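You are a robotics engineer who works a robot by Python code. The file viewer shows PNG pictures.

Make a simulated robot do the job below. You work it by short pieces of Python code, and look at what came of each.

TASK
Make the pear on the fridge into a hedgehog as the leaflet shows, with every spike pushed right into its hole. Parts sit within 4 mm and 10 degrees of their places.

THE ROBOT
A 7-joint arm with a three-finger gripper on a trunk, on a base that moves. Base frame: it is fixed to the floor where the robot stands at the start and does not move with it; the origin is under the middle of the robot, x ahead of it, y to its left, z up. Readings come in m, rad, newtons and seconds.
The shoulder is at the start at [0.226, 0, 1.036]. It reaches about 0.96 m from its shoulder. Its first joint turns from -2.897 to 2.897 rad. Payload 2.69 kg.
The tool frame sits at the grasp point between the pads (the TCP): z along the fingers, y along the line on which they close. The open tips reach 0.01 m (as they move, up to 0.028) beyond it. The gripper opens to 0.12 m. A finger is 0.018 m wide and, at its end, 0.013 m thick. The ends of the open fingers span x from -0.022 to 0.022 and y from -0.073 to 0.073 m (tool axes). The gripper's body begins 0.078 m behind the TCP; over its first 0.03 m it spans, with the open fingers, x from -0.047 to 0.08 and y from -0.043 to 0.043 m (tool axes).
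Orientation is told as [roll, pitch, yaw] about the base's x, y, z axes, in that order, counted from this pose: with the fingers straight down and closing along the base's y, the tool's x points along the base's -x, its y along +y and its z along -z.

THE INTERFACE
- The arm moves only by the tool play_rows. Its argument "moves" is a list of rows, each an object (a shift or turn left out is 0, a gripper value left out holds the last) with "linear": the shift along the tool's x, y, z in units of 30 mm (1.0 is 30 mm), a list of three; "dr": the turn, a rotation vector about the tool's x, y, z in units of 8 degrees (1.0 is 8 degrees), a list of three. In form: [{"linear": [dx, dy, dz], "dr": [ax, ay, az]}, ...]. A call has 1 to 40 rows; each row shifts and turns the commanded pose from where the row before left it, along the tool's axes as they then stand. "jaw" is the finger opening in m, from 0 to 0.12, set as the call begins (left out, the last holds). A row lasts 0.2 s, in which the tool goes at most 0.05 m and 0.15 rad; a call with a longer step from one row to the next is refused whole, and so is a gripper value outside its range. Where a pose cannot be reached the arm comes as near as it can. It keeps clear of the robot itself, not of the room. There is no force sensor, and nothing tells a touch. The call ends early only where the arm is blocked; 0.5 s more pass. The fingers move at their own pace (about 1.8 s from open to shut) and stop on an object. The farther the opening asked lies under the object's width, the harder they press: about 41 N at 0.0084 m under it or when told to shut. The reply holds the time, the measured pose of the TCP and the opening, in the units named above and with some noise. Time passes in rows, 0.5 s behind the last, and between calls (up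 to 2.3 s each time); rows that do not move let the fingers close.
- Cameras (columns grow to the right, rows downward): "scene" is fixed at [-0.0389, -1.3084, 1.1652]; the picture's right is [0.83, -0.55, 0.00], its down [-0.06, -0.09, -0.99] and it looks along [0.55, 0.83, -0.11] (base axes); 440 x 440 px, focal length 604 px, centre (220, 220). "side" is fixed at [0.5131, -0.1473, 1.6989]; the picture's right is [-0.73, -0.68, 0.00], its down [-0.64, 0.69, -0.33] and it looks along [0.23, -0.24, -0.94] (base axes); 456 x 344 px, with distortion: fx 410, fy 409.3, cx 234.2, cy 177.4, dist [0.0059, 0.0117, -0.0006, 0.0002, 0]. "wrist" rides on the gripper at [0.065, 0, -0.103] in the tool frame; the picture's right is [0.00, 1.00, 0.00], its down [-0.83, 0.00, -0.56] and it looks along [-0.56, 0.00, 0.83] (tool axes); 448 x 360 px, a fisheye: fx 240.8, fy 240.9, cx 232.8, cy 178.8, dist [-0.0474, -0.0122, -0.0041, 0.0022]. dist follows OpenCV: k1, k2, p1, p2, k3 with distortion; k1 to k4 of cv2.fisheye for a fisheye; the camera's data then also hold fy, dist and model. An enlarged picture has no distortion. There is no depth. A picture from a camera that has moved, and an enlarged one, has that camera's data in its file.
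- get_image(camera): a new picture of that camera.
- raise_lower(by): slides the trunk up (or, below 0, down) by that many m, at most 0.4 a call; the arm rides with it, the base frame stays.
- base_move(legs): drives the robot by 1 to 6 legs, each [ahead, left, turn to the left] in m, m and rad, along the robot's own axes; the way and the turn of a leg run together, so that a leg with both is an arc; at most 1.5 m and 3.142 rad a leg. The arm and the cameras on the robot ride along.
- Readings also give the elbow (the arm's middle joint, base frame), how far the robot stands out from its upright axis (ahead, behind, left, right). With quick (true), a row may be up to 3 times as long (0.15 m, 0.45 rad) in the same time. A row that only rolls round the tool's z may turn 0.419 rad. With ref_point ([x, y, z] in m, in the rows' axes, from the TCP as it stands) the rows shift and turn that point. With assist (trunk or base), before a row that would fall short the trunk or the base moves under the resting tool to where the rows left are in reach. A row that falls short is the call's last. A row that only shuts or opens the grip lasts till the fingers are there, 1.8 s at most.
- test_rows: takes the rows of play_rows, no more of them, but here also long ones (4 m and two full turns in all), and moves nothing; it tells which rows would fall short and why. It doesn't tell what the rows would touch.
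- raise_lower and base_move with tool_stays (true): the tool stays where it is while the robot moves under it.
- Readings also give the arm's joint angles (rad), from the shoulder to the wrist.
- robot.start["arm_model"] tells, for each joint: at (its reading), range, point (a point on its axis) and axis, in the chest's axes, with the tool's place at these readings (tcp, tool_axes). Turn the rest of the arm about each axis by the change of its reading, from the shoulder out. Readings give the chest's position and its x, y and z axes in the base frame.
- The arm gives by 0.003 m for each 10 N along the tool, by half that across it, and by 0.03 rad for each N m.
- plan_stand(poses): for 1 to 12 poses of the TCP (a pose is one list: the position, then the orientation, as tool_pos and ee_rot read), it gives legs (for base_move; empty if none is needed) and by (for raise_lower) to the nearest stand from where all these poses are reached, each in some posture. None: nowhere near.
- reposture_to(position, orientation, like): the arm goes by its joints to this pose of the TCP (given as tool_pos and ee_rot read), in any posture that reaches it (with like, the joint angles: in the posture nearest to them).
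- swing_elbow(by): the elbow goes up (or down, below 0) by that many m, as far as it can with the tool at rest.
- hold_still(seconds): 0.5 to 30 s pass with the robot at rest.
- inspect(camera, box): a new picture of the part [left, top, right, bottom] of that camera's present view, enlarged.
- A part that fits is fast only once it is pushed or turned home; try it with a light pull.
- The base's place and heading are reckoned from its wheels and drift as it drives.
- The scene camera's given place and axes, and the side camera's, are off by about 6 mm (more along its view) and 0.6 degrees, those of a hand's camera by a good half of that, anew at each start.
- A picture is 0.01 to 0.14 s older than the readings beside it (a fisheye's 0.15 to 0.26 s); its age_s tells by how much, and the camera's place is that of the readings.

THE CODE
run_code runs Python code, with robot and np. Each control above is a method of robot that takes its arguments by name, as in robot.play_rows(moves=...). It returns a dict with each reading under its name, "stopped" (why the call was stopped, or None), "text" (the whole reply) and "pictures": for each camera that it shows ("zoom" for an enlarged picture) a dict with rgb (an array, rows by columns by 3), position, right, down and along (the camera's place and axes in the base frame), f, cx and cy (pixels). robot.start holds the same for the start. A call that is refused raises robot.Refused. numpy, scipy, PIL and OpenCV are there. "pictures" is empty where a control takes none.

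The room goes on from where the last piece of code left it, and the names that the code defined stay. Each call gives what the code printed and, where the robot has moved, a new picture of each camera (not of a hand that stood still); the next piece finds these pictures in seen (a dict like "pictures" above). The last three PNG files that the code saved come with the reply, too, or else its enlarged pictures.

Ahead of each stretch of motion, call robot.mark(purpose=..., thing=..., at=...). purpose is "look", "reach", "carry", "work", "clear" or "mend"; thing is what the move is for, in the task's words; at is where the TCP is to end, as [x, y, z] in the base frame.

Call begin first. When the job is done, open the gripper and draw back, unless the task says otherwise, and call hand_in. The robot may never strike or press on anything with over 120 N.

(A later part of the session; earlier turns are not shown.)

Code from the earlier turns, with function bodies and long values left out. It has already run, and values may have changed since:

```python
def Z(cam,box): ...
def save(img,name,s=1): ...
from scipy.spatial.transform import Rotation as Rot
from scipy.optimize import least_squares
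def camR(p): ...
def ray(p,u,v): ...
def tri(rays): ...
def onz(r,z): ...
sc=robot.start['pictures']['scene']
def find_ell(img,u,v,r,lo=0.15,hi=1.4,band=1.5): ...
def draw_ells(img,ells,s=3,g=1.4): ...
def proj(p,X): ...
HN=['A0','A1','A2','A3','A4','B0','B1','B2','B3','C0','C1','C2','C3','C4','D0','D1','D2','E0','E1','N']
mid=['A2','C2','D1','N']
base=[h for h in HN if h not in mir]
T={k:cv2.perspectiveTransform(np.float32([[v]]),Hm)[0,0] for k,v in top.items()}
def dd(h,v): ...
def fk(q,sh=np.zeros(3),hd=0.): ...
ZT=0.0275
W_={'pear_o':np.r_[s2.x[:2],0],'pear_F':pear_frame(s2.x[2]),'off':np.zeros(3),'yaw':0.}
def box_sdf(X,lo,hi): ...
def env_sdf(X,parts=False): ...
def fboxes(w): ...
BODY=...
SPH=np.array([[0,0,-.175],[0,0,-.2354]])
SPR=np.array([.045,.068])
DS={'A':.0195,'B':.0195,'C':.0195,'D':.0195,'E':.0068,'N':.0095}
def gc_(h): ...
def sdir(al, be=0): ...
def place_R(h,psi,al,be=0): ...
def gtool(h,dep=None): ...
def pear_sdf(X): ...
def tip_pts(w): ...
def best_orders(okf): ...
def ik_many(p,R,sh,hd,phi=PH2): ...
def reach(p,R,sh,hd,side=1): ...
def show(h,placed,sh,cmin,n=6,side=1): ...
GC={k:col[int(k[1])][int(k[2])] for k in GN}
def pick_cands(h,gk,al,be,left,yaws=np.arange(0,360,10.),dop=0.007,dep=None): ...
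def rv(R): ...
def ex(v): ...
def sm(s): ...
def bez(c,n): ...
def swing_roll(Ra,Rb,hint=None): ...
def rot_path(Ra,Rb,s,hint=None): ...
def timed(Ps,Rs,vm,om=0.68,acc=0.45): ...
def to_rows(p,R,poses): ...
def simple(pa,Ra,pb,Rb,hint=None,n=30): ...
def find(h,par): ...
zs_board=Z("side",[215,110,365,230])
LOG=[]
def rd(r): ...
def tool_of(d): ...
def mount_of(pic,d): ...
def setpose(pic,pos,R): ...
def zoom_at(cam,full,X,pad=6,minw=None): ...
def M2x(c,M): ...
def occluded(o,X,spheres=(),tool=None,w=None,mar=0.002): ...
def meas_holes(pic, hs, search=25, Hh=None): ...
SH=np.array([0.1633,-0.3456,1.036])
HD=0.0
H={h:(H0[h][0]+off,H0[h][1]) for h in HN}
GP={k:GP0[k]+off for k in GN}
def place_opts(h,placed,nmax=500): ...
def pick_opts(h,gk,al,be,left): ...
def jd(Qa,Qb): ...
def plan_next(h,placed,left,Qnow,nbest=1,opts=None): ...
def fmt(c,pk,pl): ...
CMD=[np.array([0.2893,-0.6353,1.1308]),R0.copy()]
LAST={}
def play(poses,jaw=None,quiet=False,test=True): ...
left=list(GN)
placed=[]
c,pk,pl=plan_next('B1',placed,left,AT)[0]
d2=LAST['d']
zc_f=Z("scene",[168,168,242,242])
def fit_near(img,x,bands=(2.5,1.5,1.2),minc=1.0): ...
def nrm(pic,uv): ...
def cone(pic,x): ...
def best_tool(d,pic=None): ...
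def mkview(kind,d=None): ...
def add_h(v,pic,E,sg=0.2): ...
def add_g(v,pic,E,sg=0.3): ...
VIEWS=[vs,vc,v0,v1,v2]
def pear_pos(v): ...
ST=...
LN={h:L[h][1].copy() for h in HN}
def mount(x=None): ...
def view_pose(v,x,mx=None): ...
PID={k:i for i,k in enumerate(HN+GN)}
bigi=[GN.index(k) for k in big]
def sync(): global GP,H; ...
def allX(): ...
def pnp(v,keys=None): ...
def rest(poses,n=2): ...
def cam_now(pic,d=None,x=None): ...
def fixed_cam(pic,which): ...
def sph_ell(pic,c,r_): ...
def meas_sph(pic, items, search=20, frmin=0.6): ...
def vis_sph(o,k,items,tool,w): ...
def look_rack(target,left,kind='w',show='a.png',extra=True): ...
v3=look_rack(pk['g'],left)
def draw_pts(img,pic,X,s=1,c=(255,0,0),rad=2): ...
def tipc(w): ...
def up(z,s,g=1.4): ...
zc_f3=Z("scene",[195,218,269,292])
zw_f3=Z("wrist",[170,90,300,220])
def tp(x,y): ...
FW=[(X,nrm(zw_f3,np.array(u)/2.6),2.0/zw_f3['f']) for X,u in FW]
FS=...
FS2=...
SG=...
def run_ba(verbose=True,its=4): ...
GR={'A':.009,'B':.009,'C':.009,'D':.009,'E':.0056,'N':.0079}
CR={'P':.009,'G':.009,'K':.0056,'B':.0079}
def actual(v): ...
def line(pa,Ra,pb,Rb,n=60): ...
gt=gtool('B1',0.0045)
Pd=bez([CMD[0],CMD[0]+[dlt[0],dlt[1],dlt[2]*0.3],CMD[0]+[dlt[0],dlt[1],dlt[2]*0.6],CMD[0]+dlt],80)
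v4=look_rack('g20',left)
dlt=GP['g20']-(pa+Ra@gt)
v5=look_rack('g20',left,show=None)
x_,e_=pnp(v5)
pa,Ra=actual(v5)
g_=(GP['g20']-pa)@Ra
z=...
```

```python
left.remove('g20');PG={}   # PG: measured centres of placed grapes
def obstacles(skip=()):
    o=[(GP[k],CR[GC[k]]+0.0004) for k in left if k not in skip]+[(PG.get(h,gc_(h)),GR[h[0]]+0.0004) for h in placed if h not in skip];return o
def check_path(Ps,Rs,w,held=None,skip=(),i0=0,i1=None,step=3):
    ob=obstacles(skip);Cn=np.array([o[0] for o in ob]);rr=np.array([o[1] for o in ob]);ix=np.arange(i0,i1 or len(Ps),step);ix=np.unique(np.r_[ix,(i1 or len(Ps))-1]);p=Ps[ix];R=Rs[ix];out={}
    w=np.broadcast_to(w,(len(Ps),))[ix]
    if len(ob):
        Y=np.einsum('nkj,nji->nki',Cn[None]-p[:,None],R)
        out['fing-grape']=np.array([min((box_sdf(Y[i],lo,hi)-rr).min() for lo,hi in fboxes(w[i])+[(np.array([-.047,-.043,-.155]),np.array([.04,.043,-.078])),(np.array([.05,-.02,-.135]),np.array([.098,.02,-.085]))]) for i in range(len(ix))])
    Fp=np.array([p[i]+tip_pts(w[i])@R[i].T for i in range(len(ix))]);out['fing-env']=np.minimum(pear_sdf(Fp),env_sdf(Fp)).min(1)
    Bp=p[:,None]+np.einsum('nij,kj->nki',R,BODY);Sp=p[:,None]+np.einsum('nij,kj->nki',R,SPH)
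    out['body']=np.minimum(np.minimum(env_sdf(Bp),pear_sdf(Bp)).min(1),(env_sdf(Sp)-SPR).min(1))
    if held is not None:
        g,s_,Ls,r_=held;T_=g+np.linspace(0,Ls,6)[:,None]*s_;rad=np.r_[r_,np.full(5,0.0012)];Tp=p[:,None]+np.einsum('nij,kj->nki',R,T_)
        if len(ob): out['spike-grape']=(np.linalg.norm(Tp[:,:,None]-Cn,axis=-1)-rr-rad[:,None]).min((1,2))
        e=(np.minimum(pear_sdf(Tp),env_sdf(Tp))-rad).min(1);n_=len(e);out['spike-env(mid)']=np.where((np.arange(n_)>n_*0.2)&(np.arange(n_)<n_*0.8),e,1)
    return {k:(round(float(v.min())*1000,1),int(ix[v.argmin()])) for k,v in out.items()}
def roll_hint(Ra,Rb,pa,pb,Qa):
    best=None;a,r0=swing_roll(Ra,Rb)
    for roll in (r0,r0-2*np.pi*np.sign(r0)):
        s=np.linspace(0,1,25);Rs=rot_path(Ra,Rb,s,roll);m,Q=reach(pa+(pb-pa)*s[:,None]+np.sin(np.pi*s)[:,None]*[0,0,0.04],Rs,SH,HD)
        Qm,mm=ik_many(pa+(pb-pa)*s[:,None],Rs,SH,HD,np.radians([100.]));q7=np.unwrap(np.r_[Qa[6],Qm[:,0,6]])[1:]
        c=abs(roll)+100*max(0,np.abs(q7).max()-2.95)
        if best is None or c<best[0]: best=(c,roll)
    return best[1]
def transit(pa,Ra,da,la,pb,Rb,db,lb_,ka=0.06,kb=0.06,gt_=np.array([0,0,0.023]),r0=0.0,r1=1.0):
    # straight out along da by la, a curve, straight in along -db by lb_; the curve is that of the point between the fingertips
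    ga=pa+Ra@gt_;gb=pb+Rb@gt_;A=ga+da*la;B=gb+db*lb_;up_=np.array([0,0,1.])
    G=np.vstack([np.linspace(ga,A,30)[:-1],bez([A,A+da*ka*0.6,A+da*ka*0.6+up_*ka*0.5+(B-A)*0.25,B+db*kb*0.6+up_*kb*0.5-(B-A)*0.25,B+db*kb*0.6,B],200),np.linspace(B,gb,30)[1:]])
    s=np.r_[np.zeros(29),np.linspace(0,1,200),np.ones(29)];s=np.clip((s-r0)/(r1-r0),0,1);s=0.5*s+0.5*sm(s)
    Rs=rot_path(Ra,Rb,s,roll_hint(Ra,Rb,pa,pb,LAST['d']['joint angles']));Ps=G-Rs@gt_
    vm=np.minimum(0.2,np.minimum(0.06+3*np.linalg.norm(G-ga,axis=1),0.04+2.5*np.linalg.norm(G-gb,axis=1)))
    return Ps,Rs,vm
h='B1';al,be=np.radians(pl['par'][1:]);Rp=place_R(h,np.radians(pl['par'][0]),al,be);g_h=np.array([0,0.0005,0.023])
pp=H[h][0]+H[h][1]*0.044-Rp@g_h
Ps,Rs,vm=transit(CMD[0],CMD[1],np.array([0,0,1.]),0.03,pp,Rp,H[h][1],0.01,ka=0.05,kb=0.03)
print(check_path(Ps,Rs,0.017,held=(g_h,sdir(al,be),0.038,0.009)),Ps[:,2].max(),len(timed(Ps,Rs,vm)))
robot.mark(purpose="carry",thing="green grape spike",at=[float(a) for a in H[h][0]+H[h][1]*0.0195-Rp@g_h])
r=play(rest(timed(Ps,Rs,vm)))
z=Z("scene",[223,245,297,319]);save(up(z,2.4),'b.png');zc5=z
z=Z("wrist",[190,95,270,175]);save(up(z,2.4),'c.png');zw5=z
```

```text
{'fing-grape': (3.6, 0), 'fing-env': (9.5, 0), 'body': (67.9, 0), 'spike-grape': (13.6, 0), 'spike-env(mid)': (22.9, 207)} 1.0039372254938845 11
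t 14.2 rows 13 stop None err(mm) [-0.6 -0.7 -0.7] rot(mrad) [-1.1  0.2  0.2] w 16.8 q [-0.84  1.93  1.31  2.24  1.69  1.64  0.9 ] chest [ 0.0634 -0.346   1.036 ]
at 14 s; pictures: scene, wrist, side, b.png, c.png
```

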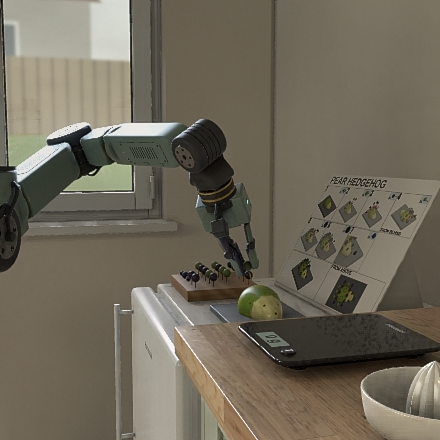

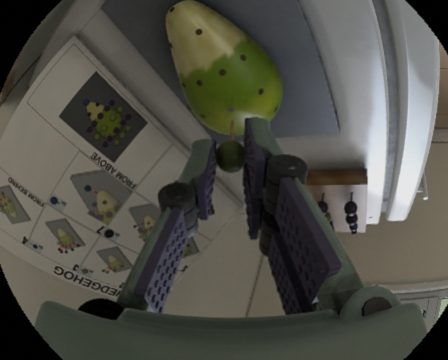

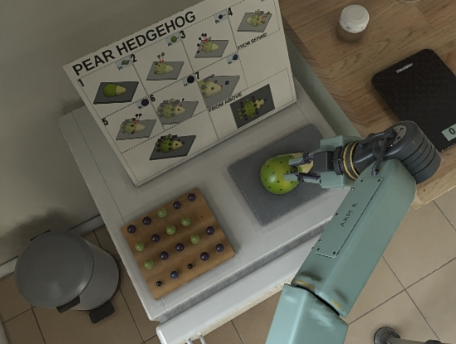

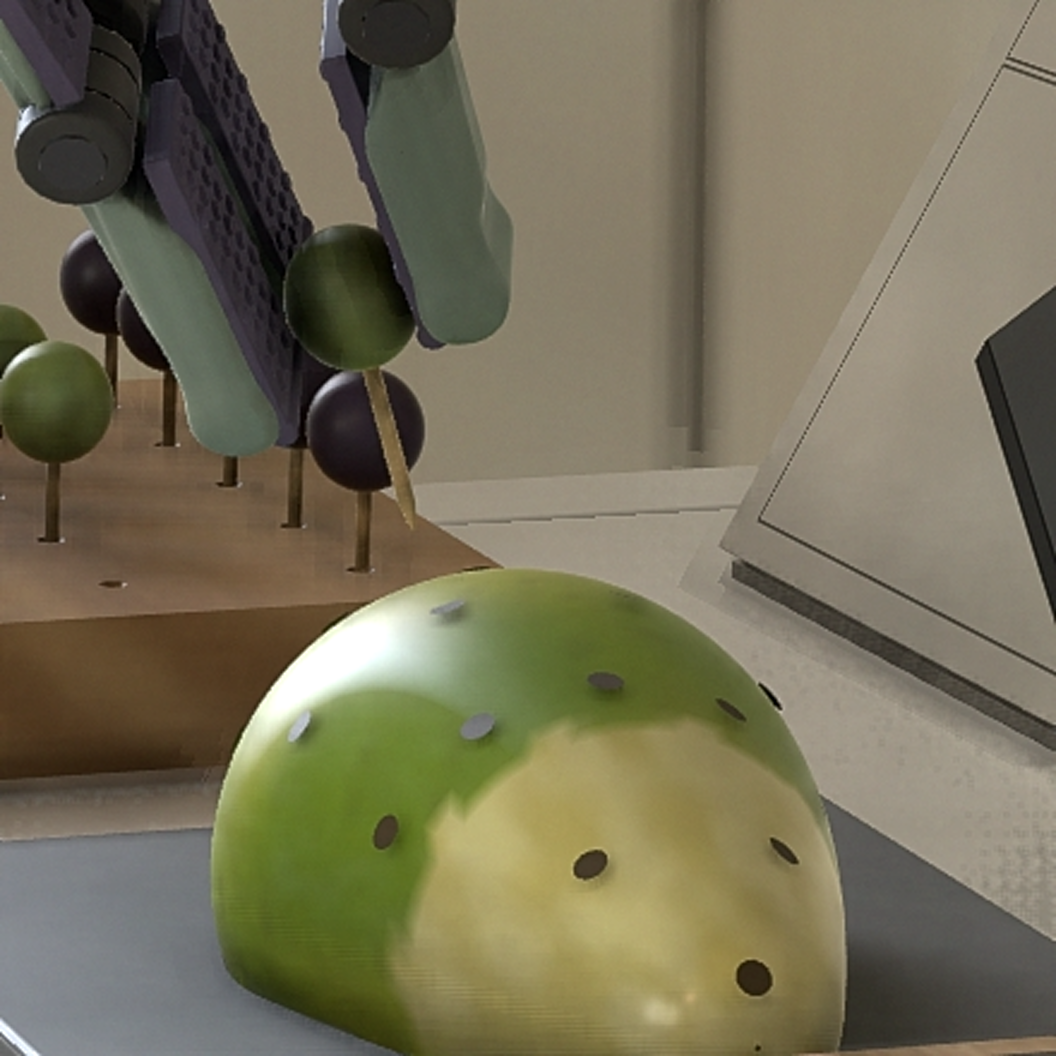

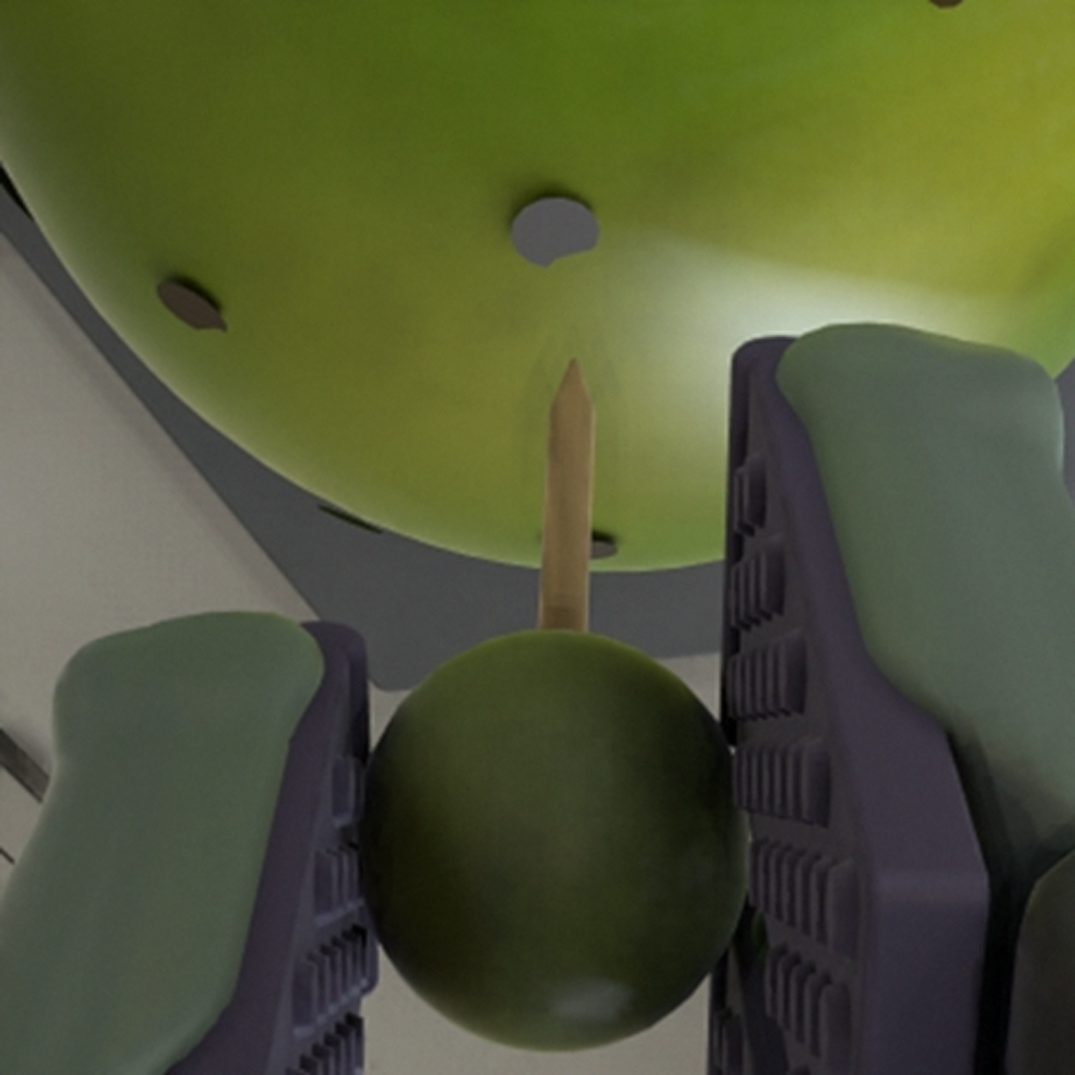

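```python
def look_pear(target,held=None,kind='w',nz=3):
    d=LAST['d'];full=cam_now(robot.get_image(camera='wrist')['pictures']['wrist']);o=full['position'];tool=tool_of(d);w=d['gripper_width']
    sph=[(PG.get(k,gc_(k)),GR[k[0]]+0.0003) for k in placed]
    for k in placed: sph+=[(H[k][0]+H[k][1]*t,0.0012) for t in np.arange(0.001,0.011,0.002)]
    if held is not None:
        g,s_,Ls,r_=held;sph+=[(tool[0]+tool[1]@g,r_)]+[(tool[0]+tool[1]@(g+s_*t),0.001) for t in np.arange(r_,Ls-0.001,0.002)]
    hh,ww=full['rgb'].shape[:2];vis=[]
    for k in HN:
        if k in placed: continue
        v=o-H[k][0];v/=np.linalg.norm(v);u=proj(full,H[k][0])[0]
        if v@H[k][1]>0.3 and 4<u[0]<ww-4 and 4<u[1]<hh-60 and not occluded(o,H[k][0]+H[k][1]*0.0005,sph,tool,w,mar=0.002): vis.append(k)
    v=mkview(kind,d);ims=[];todo=sorted(vis,key=lambda k:np.linalg.norm(H[k][0]-H[target][0]))
    for it in range(nz):
        if not todo: break
        U=proj(full,np.array([H[k][0] for k in todo]));grp=[0]
        for j in range(1,len(todo)):
            if np.ptp(U[grp+[j]],axis=0).max()<78: grp.append(j)
        grp=[todo[j] for j in grp]
        z=zoom_at('wrist',full,np.array([H[k][0] for k in grp]),pad=11,minw=75)
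        E=meas_holes(cam_now(z),grp,search=22);add_h(v,z,E,0.3);ims.append(draw_ells(z['rgb'],E,s=1,g=1.3));todo=[k for k in todo if k not in grp]
    v['ims']=ims;v['vis']=vis;return v
v6=look_pear('B1',held=(g_h,sdir(al,be),0.032,0.009));print(v6['vis'],pnp(v6));save(np.hstack(v6['ims']),'a.png',1.3)
SG['w']=[.0009]*3+[.0013]*3
VIEWS+= [v5,v6];run_ba(verbose=5)
xg=find_ell(zw5['rgb'],556/2.4,840/2.4,84,0.9,1.1)[0];xs=find_ell(zc5['rgb'],351/2.4,296/2.4,28,0.85,1.15)[0];print(xg,xs)
cw=setpose(zw5,*view_pose(v6,v6['x']));cs_=fixed_cam(zc5,'scene');a,th=cone(zw5,xg)
G3=tri([(cw['position'],camR(cw)@a),ray(cs_,*xs[:2])]);T3=tri([ray(cw,574/2.4,357/2.4),ray(cs_,412/2.4,529/2.4)]);pa,Ra=actual(v6)
print(G3,T3,np.linalg.norm(T3[0]-G3[0]));print('in tool',(G3[0]-pa)@Ra*1000,(T3[0]-pa)@Ra*1000);s_=(T3[0]-G3[0])@Ra;s_/=np.linalg.norm(s_);print(np.degrees([np.arctan2(s_[0],s_[2]),np.arcsin(s_[1])]))
print('width r',xg[3]/zw5['f']*np.linalg.norm(G3[0]-cw['position'])*a[2]*1000, 'cone r',np.sin(th)*np.linalg.norm(G3[0]-cw['position'])*1000)
n=H['B1'][1];e=T3[0]-H['B1'][0];print('tip height',e@n*1000,'lateral',(e-n*(e@n))*1000,'angle',np.degrees(np.arccos(-(Ra@s_)@n)))
print('act-cmd',(pa-CMD[0])*1000,rv(Ra@CMD[1].T)*1000)
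```

```text
['A0', 'A1', 'A2', 'A3', 'B0', 'B1', 'B2', 'E0', 'N'] (array([-0.    ,  0.0007,  0.0005,  0.0013, -0.0086, -0.0002]), {'B1': array([-0.5, -1.8]), 'B0': array([2.5, 1.2]), 'B2': array([-0.1, -0.1]), 'A1': array([-0.8, -1.2]), 'A2': array([-2.4, -0.2]), 'A0': array([ 2.1, -1.4]), 'A3': array([-2.1, -1.6]), 'E0': array([1.1, 2.3]), 'N': array([-0.5,  0.9])})
4 lag [ -2.8  -1.1   2.3 -13.4   1.8 -17.9] rms 0.86 max 2.3 n 16
5 w [-0.7 -1.3  0.5 -0.3  0.4  0.4] rms 0.38 max 0.9 n 9
6 w [ 0.   0.7  1.1  0.5  0.6 -0.6] rms 0.25 max 0.7 n 5
7 w [ 1.2  0.1 -1.1  0.2 -0.5 -0.5] rms 0.31 max 0.6 n 5
8 w [ 0.1  0.6  1.   0.1 -1.1  0.3] rms 1.03 max 1.9 n 9
mount [-0.92  0.6   5.83  7.34  5.92 -0.75] +- [0.29 0.23 0.43 1.17 1.4  1.56] pear [ 0.6552 -0.4132 -1.8836] 0.9133205147629601 +- [0.45 0.51 1.87]
[230.8235 350.9572  87.2809  82.9913   1.4909] [145.709  124.3422  31.1346  27.6703   1.2503]
(array([ 0.623 , -0.4291,  0.9562]), [np.float64(0.2856593108908344), np.float64(0.2856593108907894)]) (array([ 0.6308, -0.4321,  0.9255]), [np.float64(0.08844270080078015), np.float64(0.08844270080100759)]) 0.03186063591584817
in tool [-0.2607  0.6851 23.7119] [11.857   1.4876 53.1673]
[22.3618  1.4434]
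width r 8.95569358386981 cone r 9.148958148188965
tip height 11.680940545734387 lateral [-1.4348  0.0732 -0.4437] angle 2.725704761695222
act-cmd [-0.5454 -0.058   0.3394] [-0.9224 -0.9238  0.4941]
at 14 s; pictures: a.png
```

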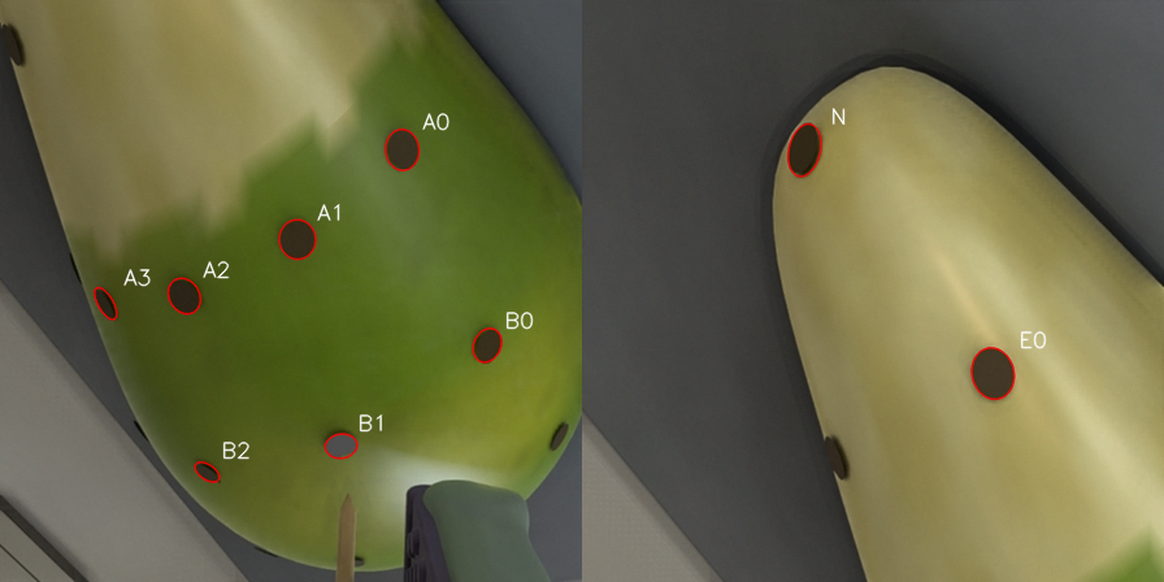

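```python
zb=fixed_cam(zs_board,'side');zt_=0.8715+W_['off'][2]
bc=np.array([onz(ray(zb,*u),zt_) for u in [(50,166),(291,39),(398,193),(149,331)]]);print(bc,np.linalg.norm(bc-np.roll(bc,1,0),axis=1))
F=W_['pear_F'];Lm={k:((H[k][0]-W_['pear_o']*[1,1,0])@F*1000,LN[k]) for k in HN};print({k:np.round(Lm[k][0],2) for k in base})
for bw,bh in ((220,150),):
    def r4(v): return np.concatenate([[(Lm[k][0][0]+dd(k,v)*Lm[k][1][0]+v[3])-T[k][0]*bw/200,(Lm[k][0][1]+dd(k,v)*Lm[k][1][1])-T[k][1]*bh/150] for k in HN])
    s4=least_squares(r4,[20,7,9,-40]);print(s4.x,np.round(s4.fun.reshape(-1,2).T,1))
LN['B1']=np.array([-0.044,-0.3018,0.9524]);LN['B1']/=np.linalg.norm(LN['B1']);LN['B2']=LN['B1']*[1,-1,1];sync()
def minrot(a,b):
    c=np.cross(a,b);n_=np.linalg.norm(c);return ex(c/max(n_,1e-12)*np.arctan2(n_,a@b))
tip_t=(T3[0]-pa)@Ra;g_t=np.array([0,0.0006,0.0232]);s_t=tip_t-g_t;LS=np.linalg.norm(s_t);s_t/=LS;print(LS)
def aim(h,pa,Ra,tip_t,s_t,height,gain=1.0):
    # command that puts the tip at that height over the hole, on its axis, from the measured pose (pa,Ra)
    n=H[h][1];dR=ex(gain*rv(minrot(Ra@s_t,-n)));Rn=dR@Ra;pn=H[h][0]+n*height-Rn@tip_t
    return CMD[0]+(pn-pa),dR@CMD[1]
pc,Rc=aim('B1',pa,Ra,tip_t,s_t,0.002);n=H['B1'][1]
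Ps,Rs=line(CMD[0],CMD[1],pc+n*0.004,Rc,40);Ps=np.vstack([Ps,np.linspace(Ps[-1],pc,20)[1:]]);Rs=np.vstack([Rs,np.tile(Rc,(19,1,1))])
r=play(rest(timed(Ps,Rs,0.02,acc=0.1)))
v7=look_pear('B1',held=(g_t,s_t,LS,0.009));VIEWS.append(v7);run_ba(verbose=2);pa,Ra=actual(v7)
n=H['B1'][1];e=pa+Ra@tip_t-H['B1'][0];print('tip height',e@n*1000,'lateral',(e-n*(e@n))*1000,'angle',np.degrees(np.arccos(-(Ra@s_t)@n)));print('act-cmd',(pa-CMD[0])*1000,rv(Ra@CMD[1].T)*1000)
z=Z("scene",[223,245,297,319]);save(draw_pts(up(z,2.4),fixed_cam(z,'scene'),np.array([pa+Ra@tip_t,H['B1'][0]]),2.4),'b.png')
z=Z("wrist",[190,95,270,175]);save(draw_pts(up(z,2.4),setpose(z,*view_pose(v7,v7['x'])),np.array([pa+Ra@tip_t,H['B1'][0]]),2.4),'c.png')
```

```text
[[ 0.7457 -0.3727  0.8629]
 [ 0.6794 -0.5802  0.8629]
 [ 0.5386 -0.5344  0.8629]
 [ 0.6059 -0.3279  0.8629]] [0.1468 0.2179 0.1481 0.2172]
{'A0': array([ 50.88, -29.31, 892.18]), 'A1': array([ 50.9 , -17.14, 905.11]), 'A2': array([ 50.97,   0.  , 909.97]), 'B0': array([ 24.88, -32.53, 900.21]), 'B1': array([ 24.98, -12.47, 914.8 ]), 'C0': array([ -0.03, -33.13, 892.69]), 'C1': array([ -0.01, -19.53, 907.74]), 'C2': array([  0.  ,   0.  , 913.32]), 'D0': array([-17.5 , -16.11, 889.07]), 'D1': array([-17.5,   0. , 896.9]), 'E0': array([ 81.45, -12.81, 894.25]), 'N': array([104.76,   0.  , 885.02])}
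[ 19.6052   7.6433  10.9965 -43.3027] [[-0.1 -0.6 -0.3 -0.5 -0.3 -0.   1.2  1.2  0.3  0.   0.1  0.7 -0.1 -0.2 -0.1 -0.6 -0.1 -0.2 -0.3 -0. ]
 [ 0.4  0.   0.   0.3 -0.3  0.1  0.1  0.  -0.2 -0.2 -0.5 -0.3  0.1 -0.  -0.4 -0.3  0.1 -0.1  0.2  0.2]]
0.03223997003639506
t 15.7 rows 7 stop None err(mm) [-1.6  0.1 -0.2] rot(mrad) [ 0.1  1.2 -3.5] w 16.8 q [-0.88  1.89  1.31  2.27  1.74  1.59  0.9 ] chest [ 0.0635 -0.3459  1.036 ]
8 w [-0.1  0.6  0.9  0.2 -0.9  0. ] rms 0.82 max 1.8 n 9
9 w [ 0.8 -0.3  1.5 -0.1 -1.   0.8] rms 1.13 max 3.2 n 7
mount [-0.95  0.59  5.91  7.18  5.89 -0.8 ] +- [0.29 0.23 0.43 1.15 1.35 1.53] pear [ 0.6551 -0.4131 -1.8841] 0.9131051091354474 +- [0.43 0.48 1.83]
tip height 3.136099611844842 lateral [ 0.0977 -0.3536  0.0781] angle 0.08563481274520607
act-cmd [-0.776  -0.1782  1.2721] [ 0.0087  0.2209 -2.7061]
at 16 s; pictures: scene, wrist, side, b.png, c.png
```

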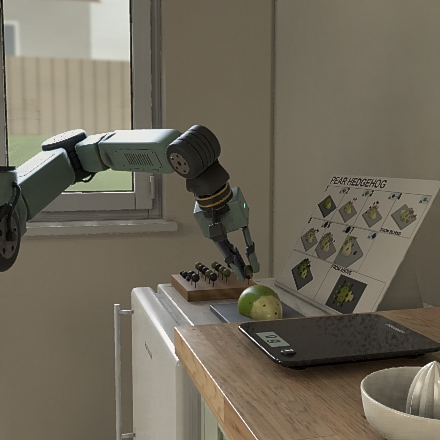

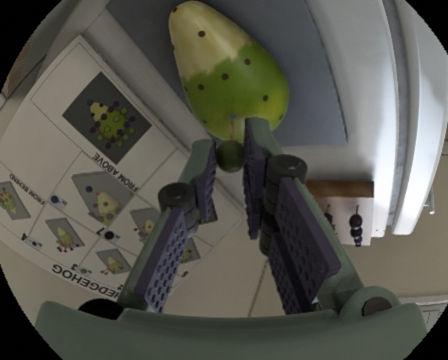

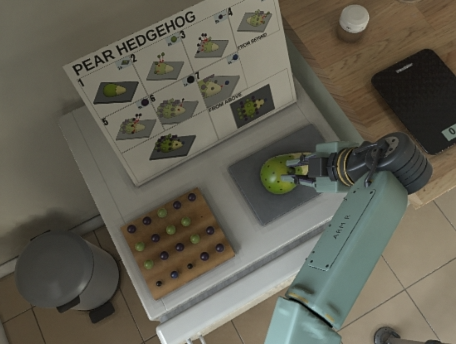

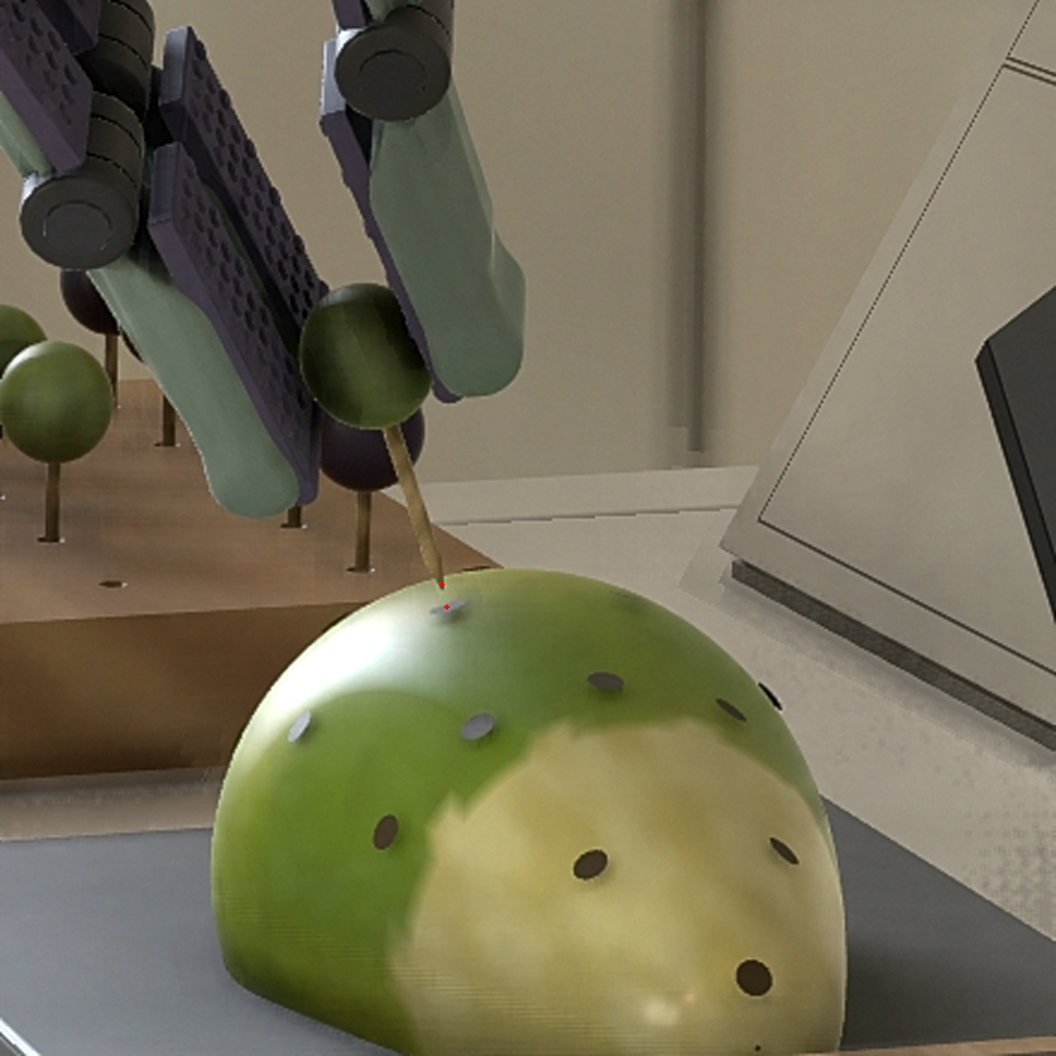

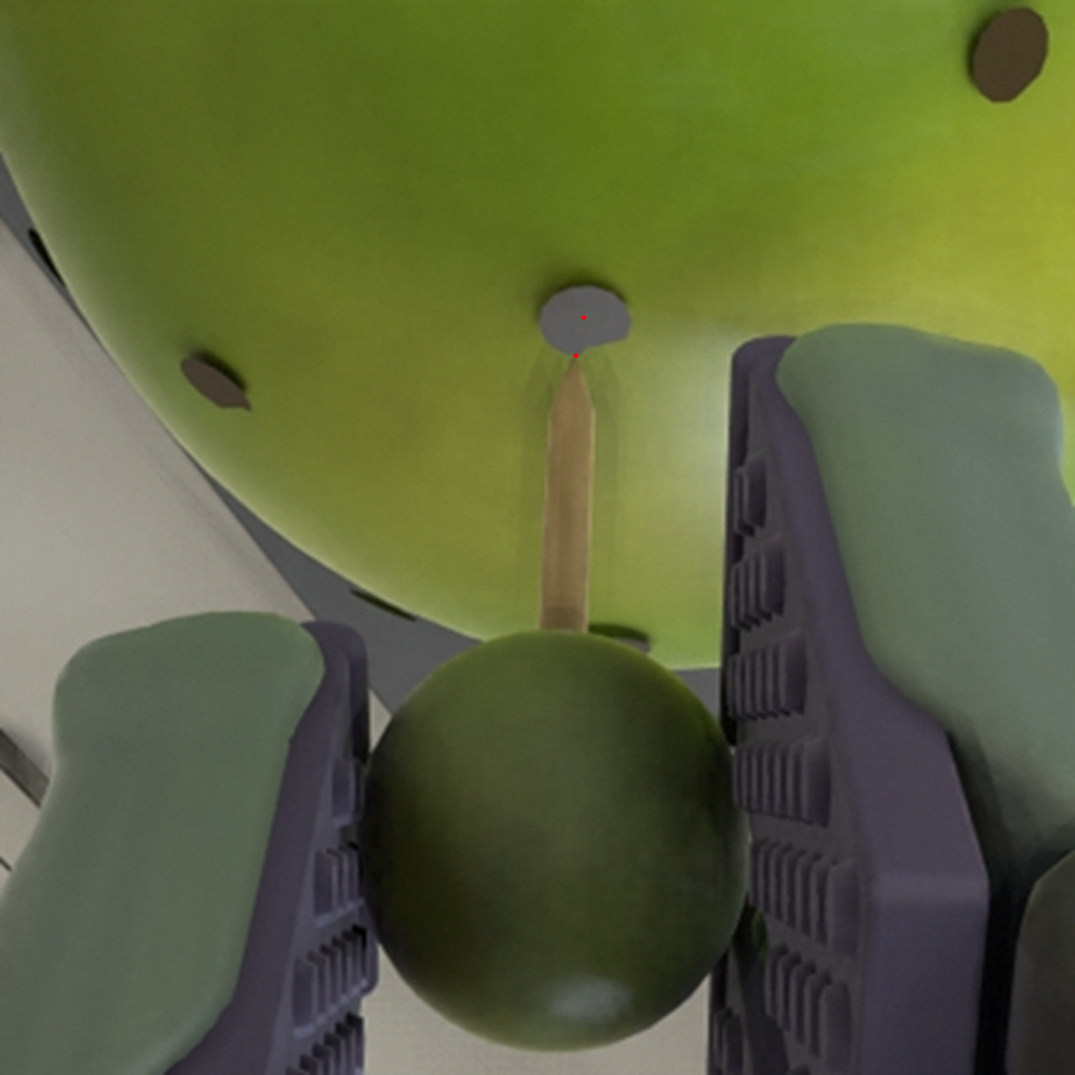

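```python
def status(h,v,tag=''):
    pa,Ra=actual(v);n=H[h][1];e=pa+Ra@g_t-H[h][0];ec=CMD[0]+CMD[1]@g_t-H[h][0]
    print(tag,'hand: grape-pt height %.2f lateral %s | cmd height %.2f | act-cmd %s rot %s'%(e@n*1000,np.round((e-n*(e@n))@Ra*1000,2),ec@n*1000,np.round((pa-CMD[0])*1000,2),np.round(rv(Ra@CMD[1].T)*1000,1)))
def pose_fit(v,sp=0.0015,sr=0.0015):
    X=allX();X.update(PG_X());ob=v['obs'];Xo=np.array([X[o[0]] for o in ob]);U=np.array([o[1] for o in ob]);S_=np.array([o[2] for o in ob])[:,None]
    def f(x):
        p,R=view_pose(v,x);Y=(Xo-p)@R;return np.r_[((Y[:,:2]/Y[:,2:]-U)/S_).ravel(),x[:3]/sp,x[3:]/sr]
    x=least_squares(f,np.zeros(6),x_scale=0.001).x;s=least_squares(f,x,x_scale=0.001,loss='soft_l1',f_scale=2);v['x']=s.x;v['cov']=np.linalg.inv(s.jac.T@s.jac);v['res']=s.fun[:-6].reshape(-1,2)
    return s.x
def PG_X(): return {'p'+k:x for k,x in PG.items()}
robot.mark(purpose="work",thing="green grape spike",at=[float(a) for a in H['B1'][0]+n*0.0195-Ra@g_t])
p1,R1=aim('B1',pa,Ra,tip_t,s_t,0.001);p2,R2=aim('B1',pa,Ra,tip_t,s_t,-0.0135)
Ps=np.vstack([np.linspace(CMD[0],p1,15),np.linspace(p1,p2,60)[1:]]);Rs=np.tile(R2,(len(Ps),1,1))
r=play(rest(timed(Ps,Rs,0.014,acc=0.1)))
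v8=look_pear('B1',held=(g_t,s_t,LS,0.009));pose_fit(v8);status('B1',v8);print(np.round(v8['res'],1).T)
def pics(v):
    pa,Ra=actual(v);n=H[h][1];X=np.array([pa+Ra@g_t,H[h][0],H[h][0]+n*DS[h[0]]])
    z=zoom_at('scene',fixed_cam(sc,'scene'),X,minw=50);a=draw_pts(up(z,1.8),fixed_cam(z,'scene'),X,1.8)
    z=Z("wrist",[190,100,270,180]);b=draw_pts(up(z,1.8),setpose(z,*view_pose(v,v['x'])),X,1.8);LAST['zw']=z
    save(np.hstack([a,b[:len(a)]]),'b.png')
    x=find_ell(z['rgb'],232,323,84,0.88,1.12)[0];a,th=cone(z,x);mp,mR=mount();dv=mR@a;print('grape ray at x=0:',np.round((mp-dv*mp[0]/dv[0])*1000,2))
pics(v8)
```

```text
t 17.6 rows 9 stop None err(mm) [-0.2 -0.6  2. ] rot(mrad) [ 2.5  2.1 -3.2] w 16.8 q [-0.86  1.88  1.36  2.27  1.78  1.58  0.88] chest [ 0.0632 -0.3458  1.0361]
 hand: grape-pt height 18.56 lateral [-0.22 -0.13  0.09] | cmd height 17.35 | act-cmd [-0.44 -0.17  1.18] rot [ 2.3  1.8 -2.3]
[[ 1.  -0.1 -2.7  0.4  0.4]
 [-0.  -1.1  0.1 -0.4  1.5]]
grape ray at x=0: [ 0.    0.43 22.79]
at 18 s; pictures: scene, wrist, side, b.png
```

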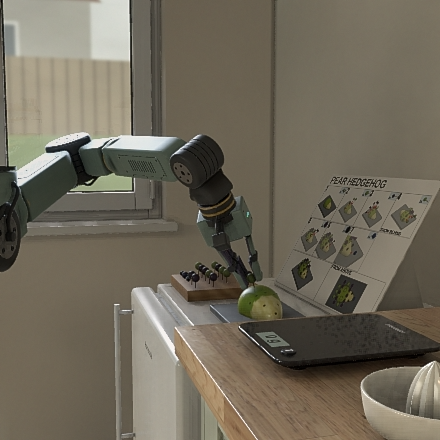

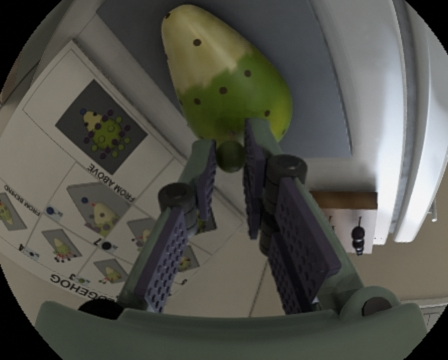

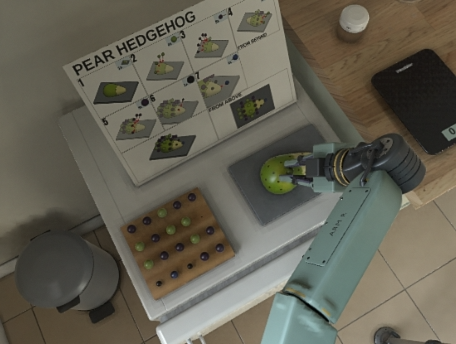

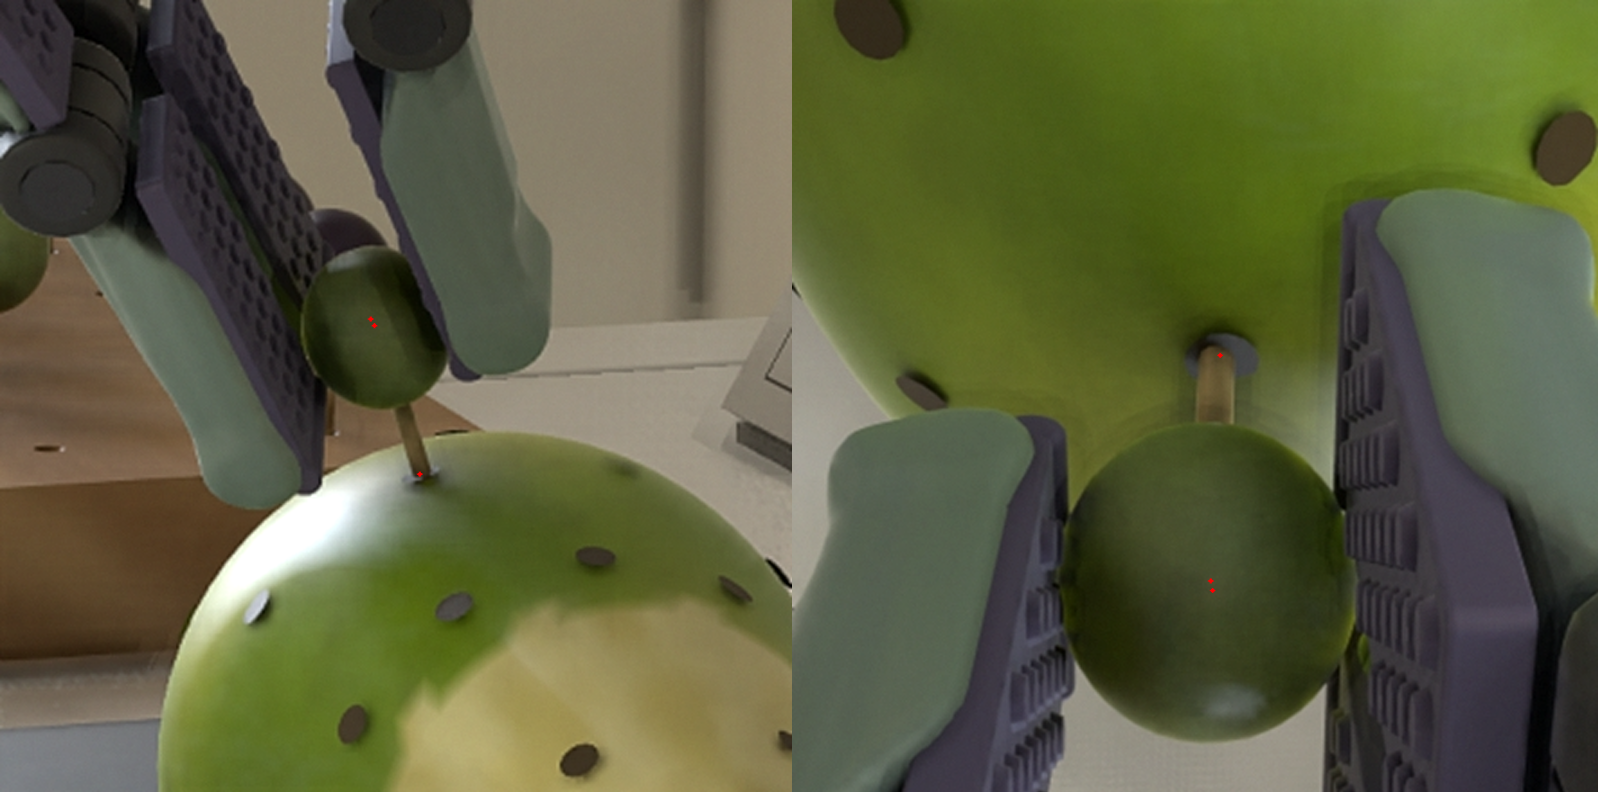

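```python
a,th=cone(zw5,xg);mp,mR=mount();dv=mR@a;print('before: grape ray at x=0:',np.round((mp-dv*mp[0]/dv[0])*1000,2))
n=H['B1'][1]
r=play(rest([(CMD[0]-n*0.00125,CMD[1]),(CMD[0]-n*0.0025,CMD[1])]))
v9=look_pear('B1',held=(g_t,s_t,LS,0.009));pose_fit(v9);status('B1',v9);print(np.round(v9['res'],1).T);pics(v9)
```

```text
before: grape ray at x=0: [ 0.    0.42 22.91]
t 18.5 rows 4 stop None err(mm) [-0.8 -0.1  2.1] rot(mrad) [ 3.7 -4.5 -0.4] w 16.8 q [-0.86  1.88  1.36  2.27  1.78  1.58  0.87] chest [ 0.063  -0.3457  1.0362]
 hand: grape-pt height 17.60 lateral [-0.2  -0.15  0.09] | cmd height 14.85 | act-cmd [-0.98 -0.04  2.56] rot [ 3.6 -4.8 -0.4]
[[ 0.2 -3.   1.2  0.3]
 [-0.8  0.2 -0.6  1.2]]
grape ray at x=0: [ 0.    0.43 22.73]
at 19 s; pictures: scene, wrist, side, b.png
```

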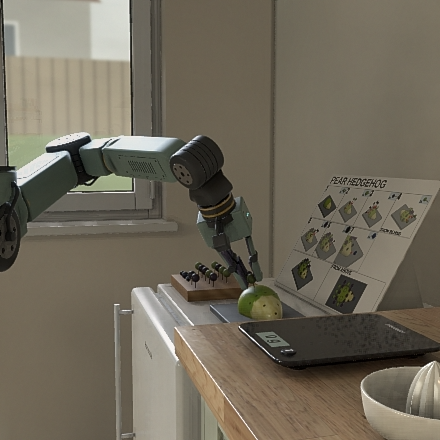

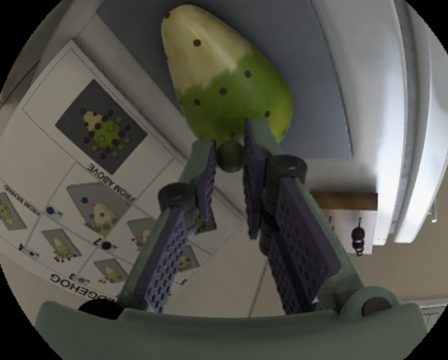

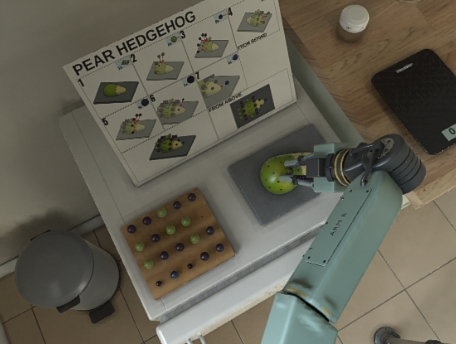

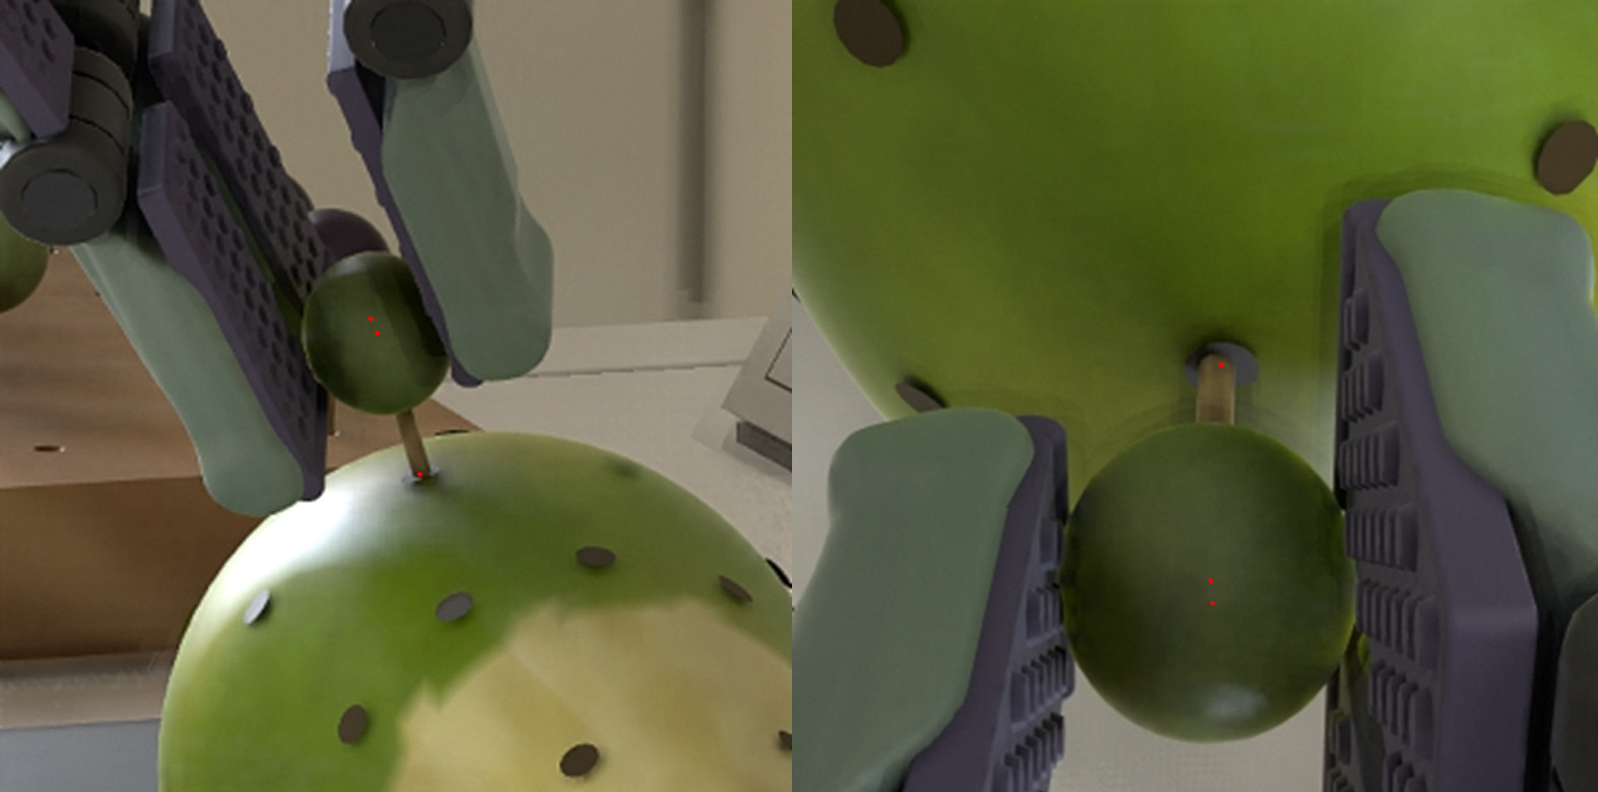

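```python
g_t=np.array([0,0.00043,0.0229]);status('B1',v8,'1');status('B1',v9,'2')
r=play(rest([(CMD[0]-n*0.00125,CMD[1]),(CMD[0]-n*0.0025,CMD[1])]))
v10=look_pear('B1',held=(g_t,s_t,LS,0.009));pose_fit(v10);status('B1',v10);print(np.round(v10['res'],1).T);pics(v10)
```

```text
1 hand: grape-pt height 18.85 lateral [-0.12 -0.29  0.05] | cmd height 15.13 | act-cmd [-1.13  0.16  3.56] rot [ 2.3  1.8 -2.3]
2 hand: grape-pt height 17.88 lateral [-0.1  -0.31  0.05] | cmd height 15.13 | act-cmd [-0.98 -0.04  2.56] rot [ 3.6 -4.8 -0.4]
t 19.4 rows 4 stop None err(mm) [-1.3  0.1  4.2] rot(mrad) [ 3.7 -4.5 -0.4] w 16.8 q [-0.86  1.86  1.36  2.27  1.79  1.59  0.87] chest [ 0.0628 -0.3467  1.036 ]
 hand: grape-pt height 17.76 lateral [ 0.14 -0.58 -0.04] | cmd height 12.63 | act-cmd [-1.64 -0.09  4.88] rot [ 3.4 -5.  -0.1]
[[ 0.4 -3.2  1.1  0.3]
 [-1.4  0.6 -0.6  1.2]]
grape ray at x=0: [ 0.    0.44 22.24]
at 19 s; pictures: scene, wrist, side, b.png
```

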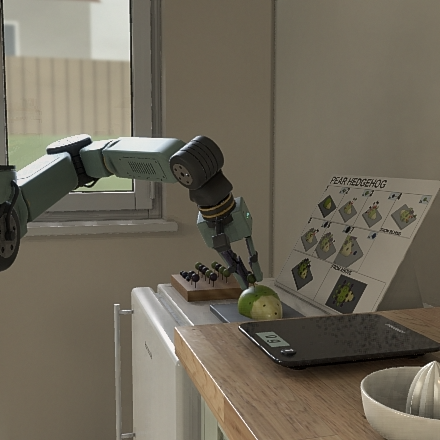

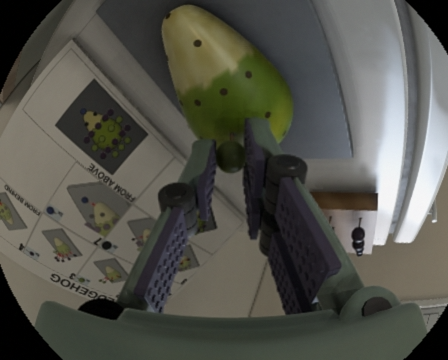

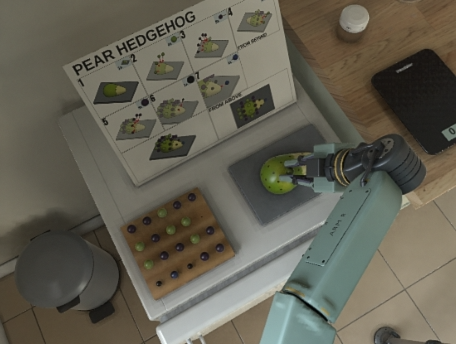

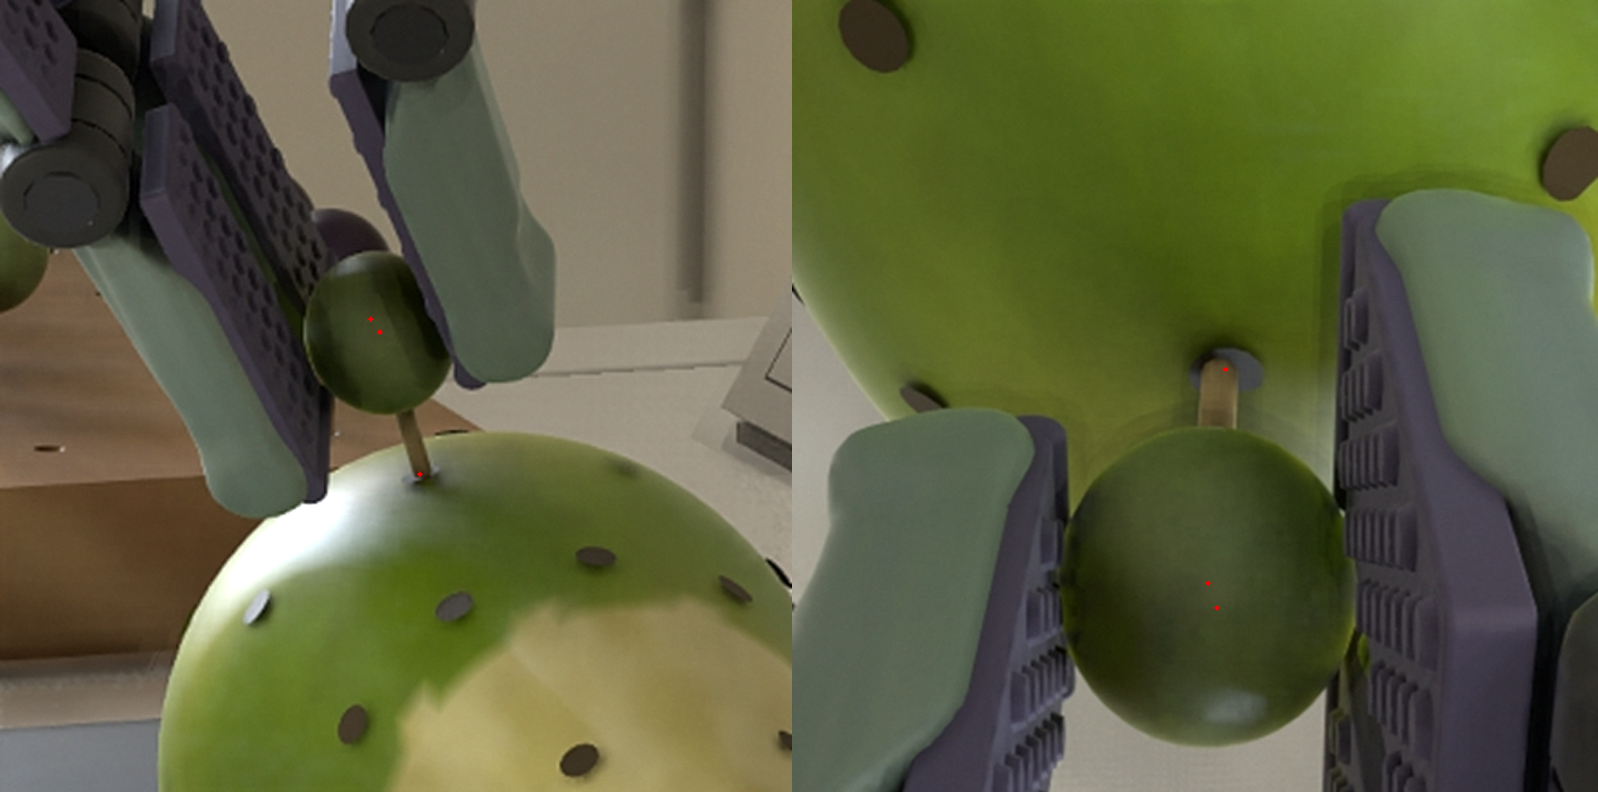

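```python
r=play(rest([(CMD[0]+n*0.003,CMD[1]),(CMD[0]+n*0.0058,CMD[1])]))
v11=look_pear('B1',held=(g_t,s_t,LS,0.009));pose_fit(v11);status('B1',v11);print(np.round(v11['res'],1).T);pics(v11)
```

```text
t 20.3 rows 4 stop None err(mm) [ 0.6 -0.5 -1.1] rot(mrad) [ 0.4  2.6 -2.6] w 16.8 q [-0.86  1.86  1.36  2.27  1.78  1.58  0.88] chest [ 0.0624 -0.3466  1.0362]
 hand: grape-pt height 17.50 lateral [-0.15 -0.64  0.08] | cmd height 18.43 | act-cmd [ 0.41 -0.64 -0.75] rot [ 0.6  2.3 -3. ]
[[ 0.3 -3.7  1.   0.4]
 [-0.8  0.3 -0.5  1. ]]
grape ray at x=0: [ 0.    0.45 22.09]
at 20 s; pictures: scene, wrist, side, b.png
```

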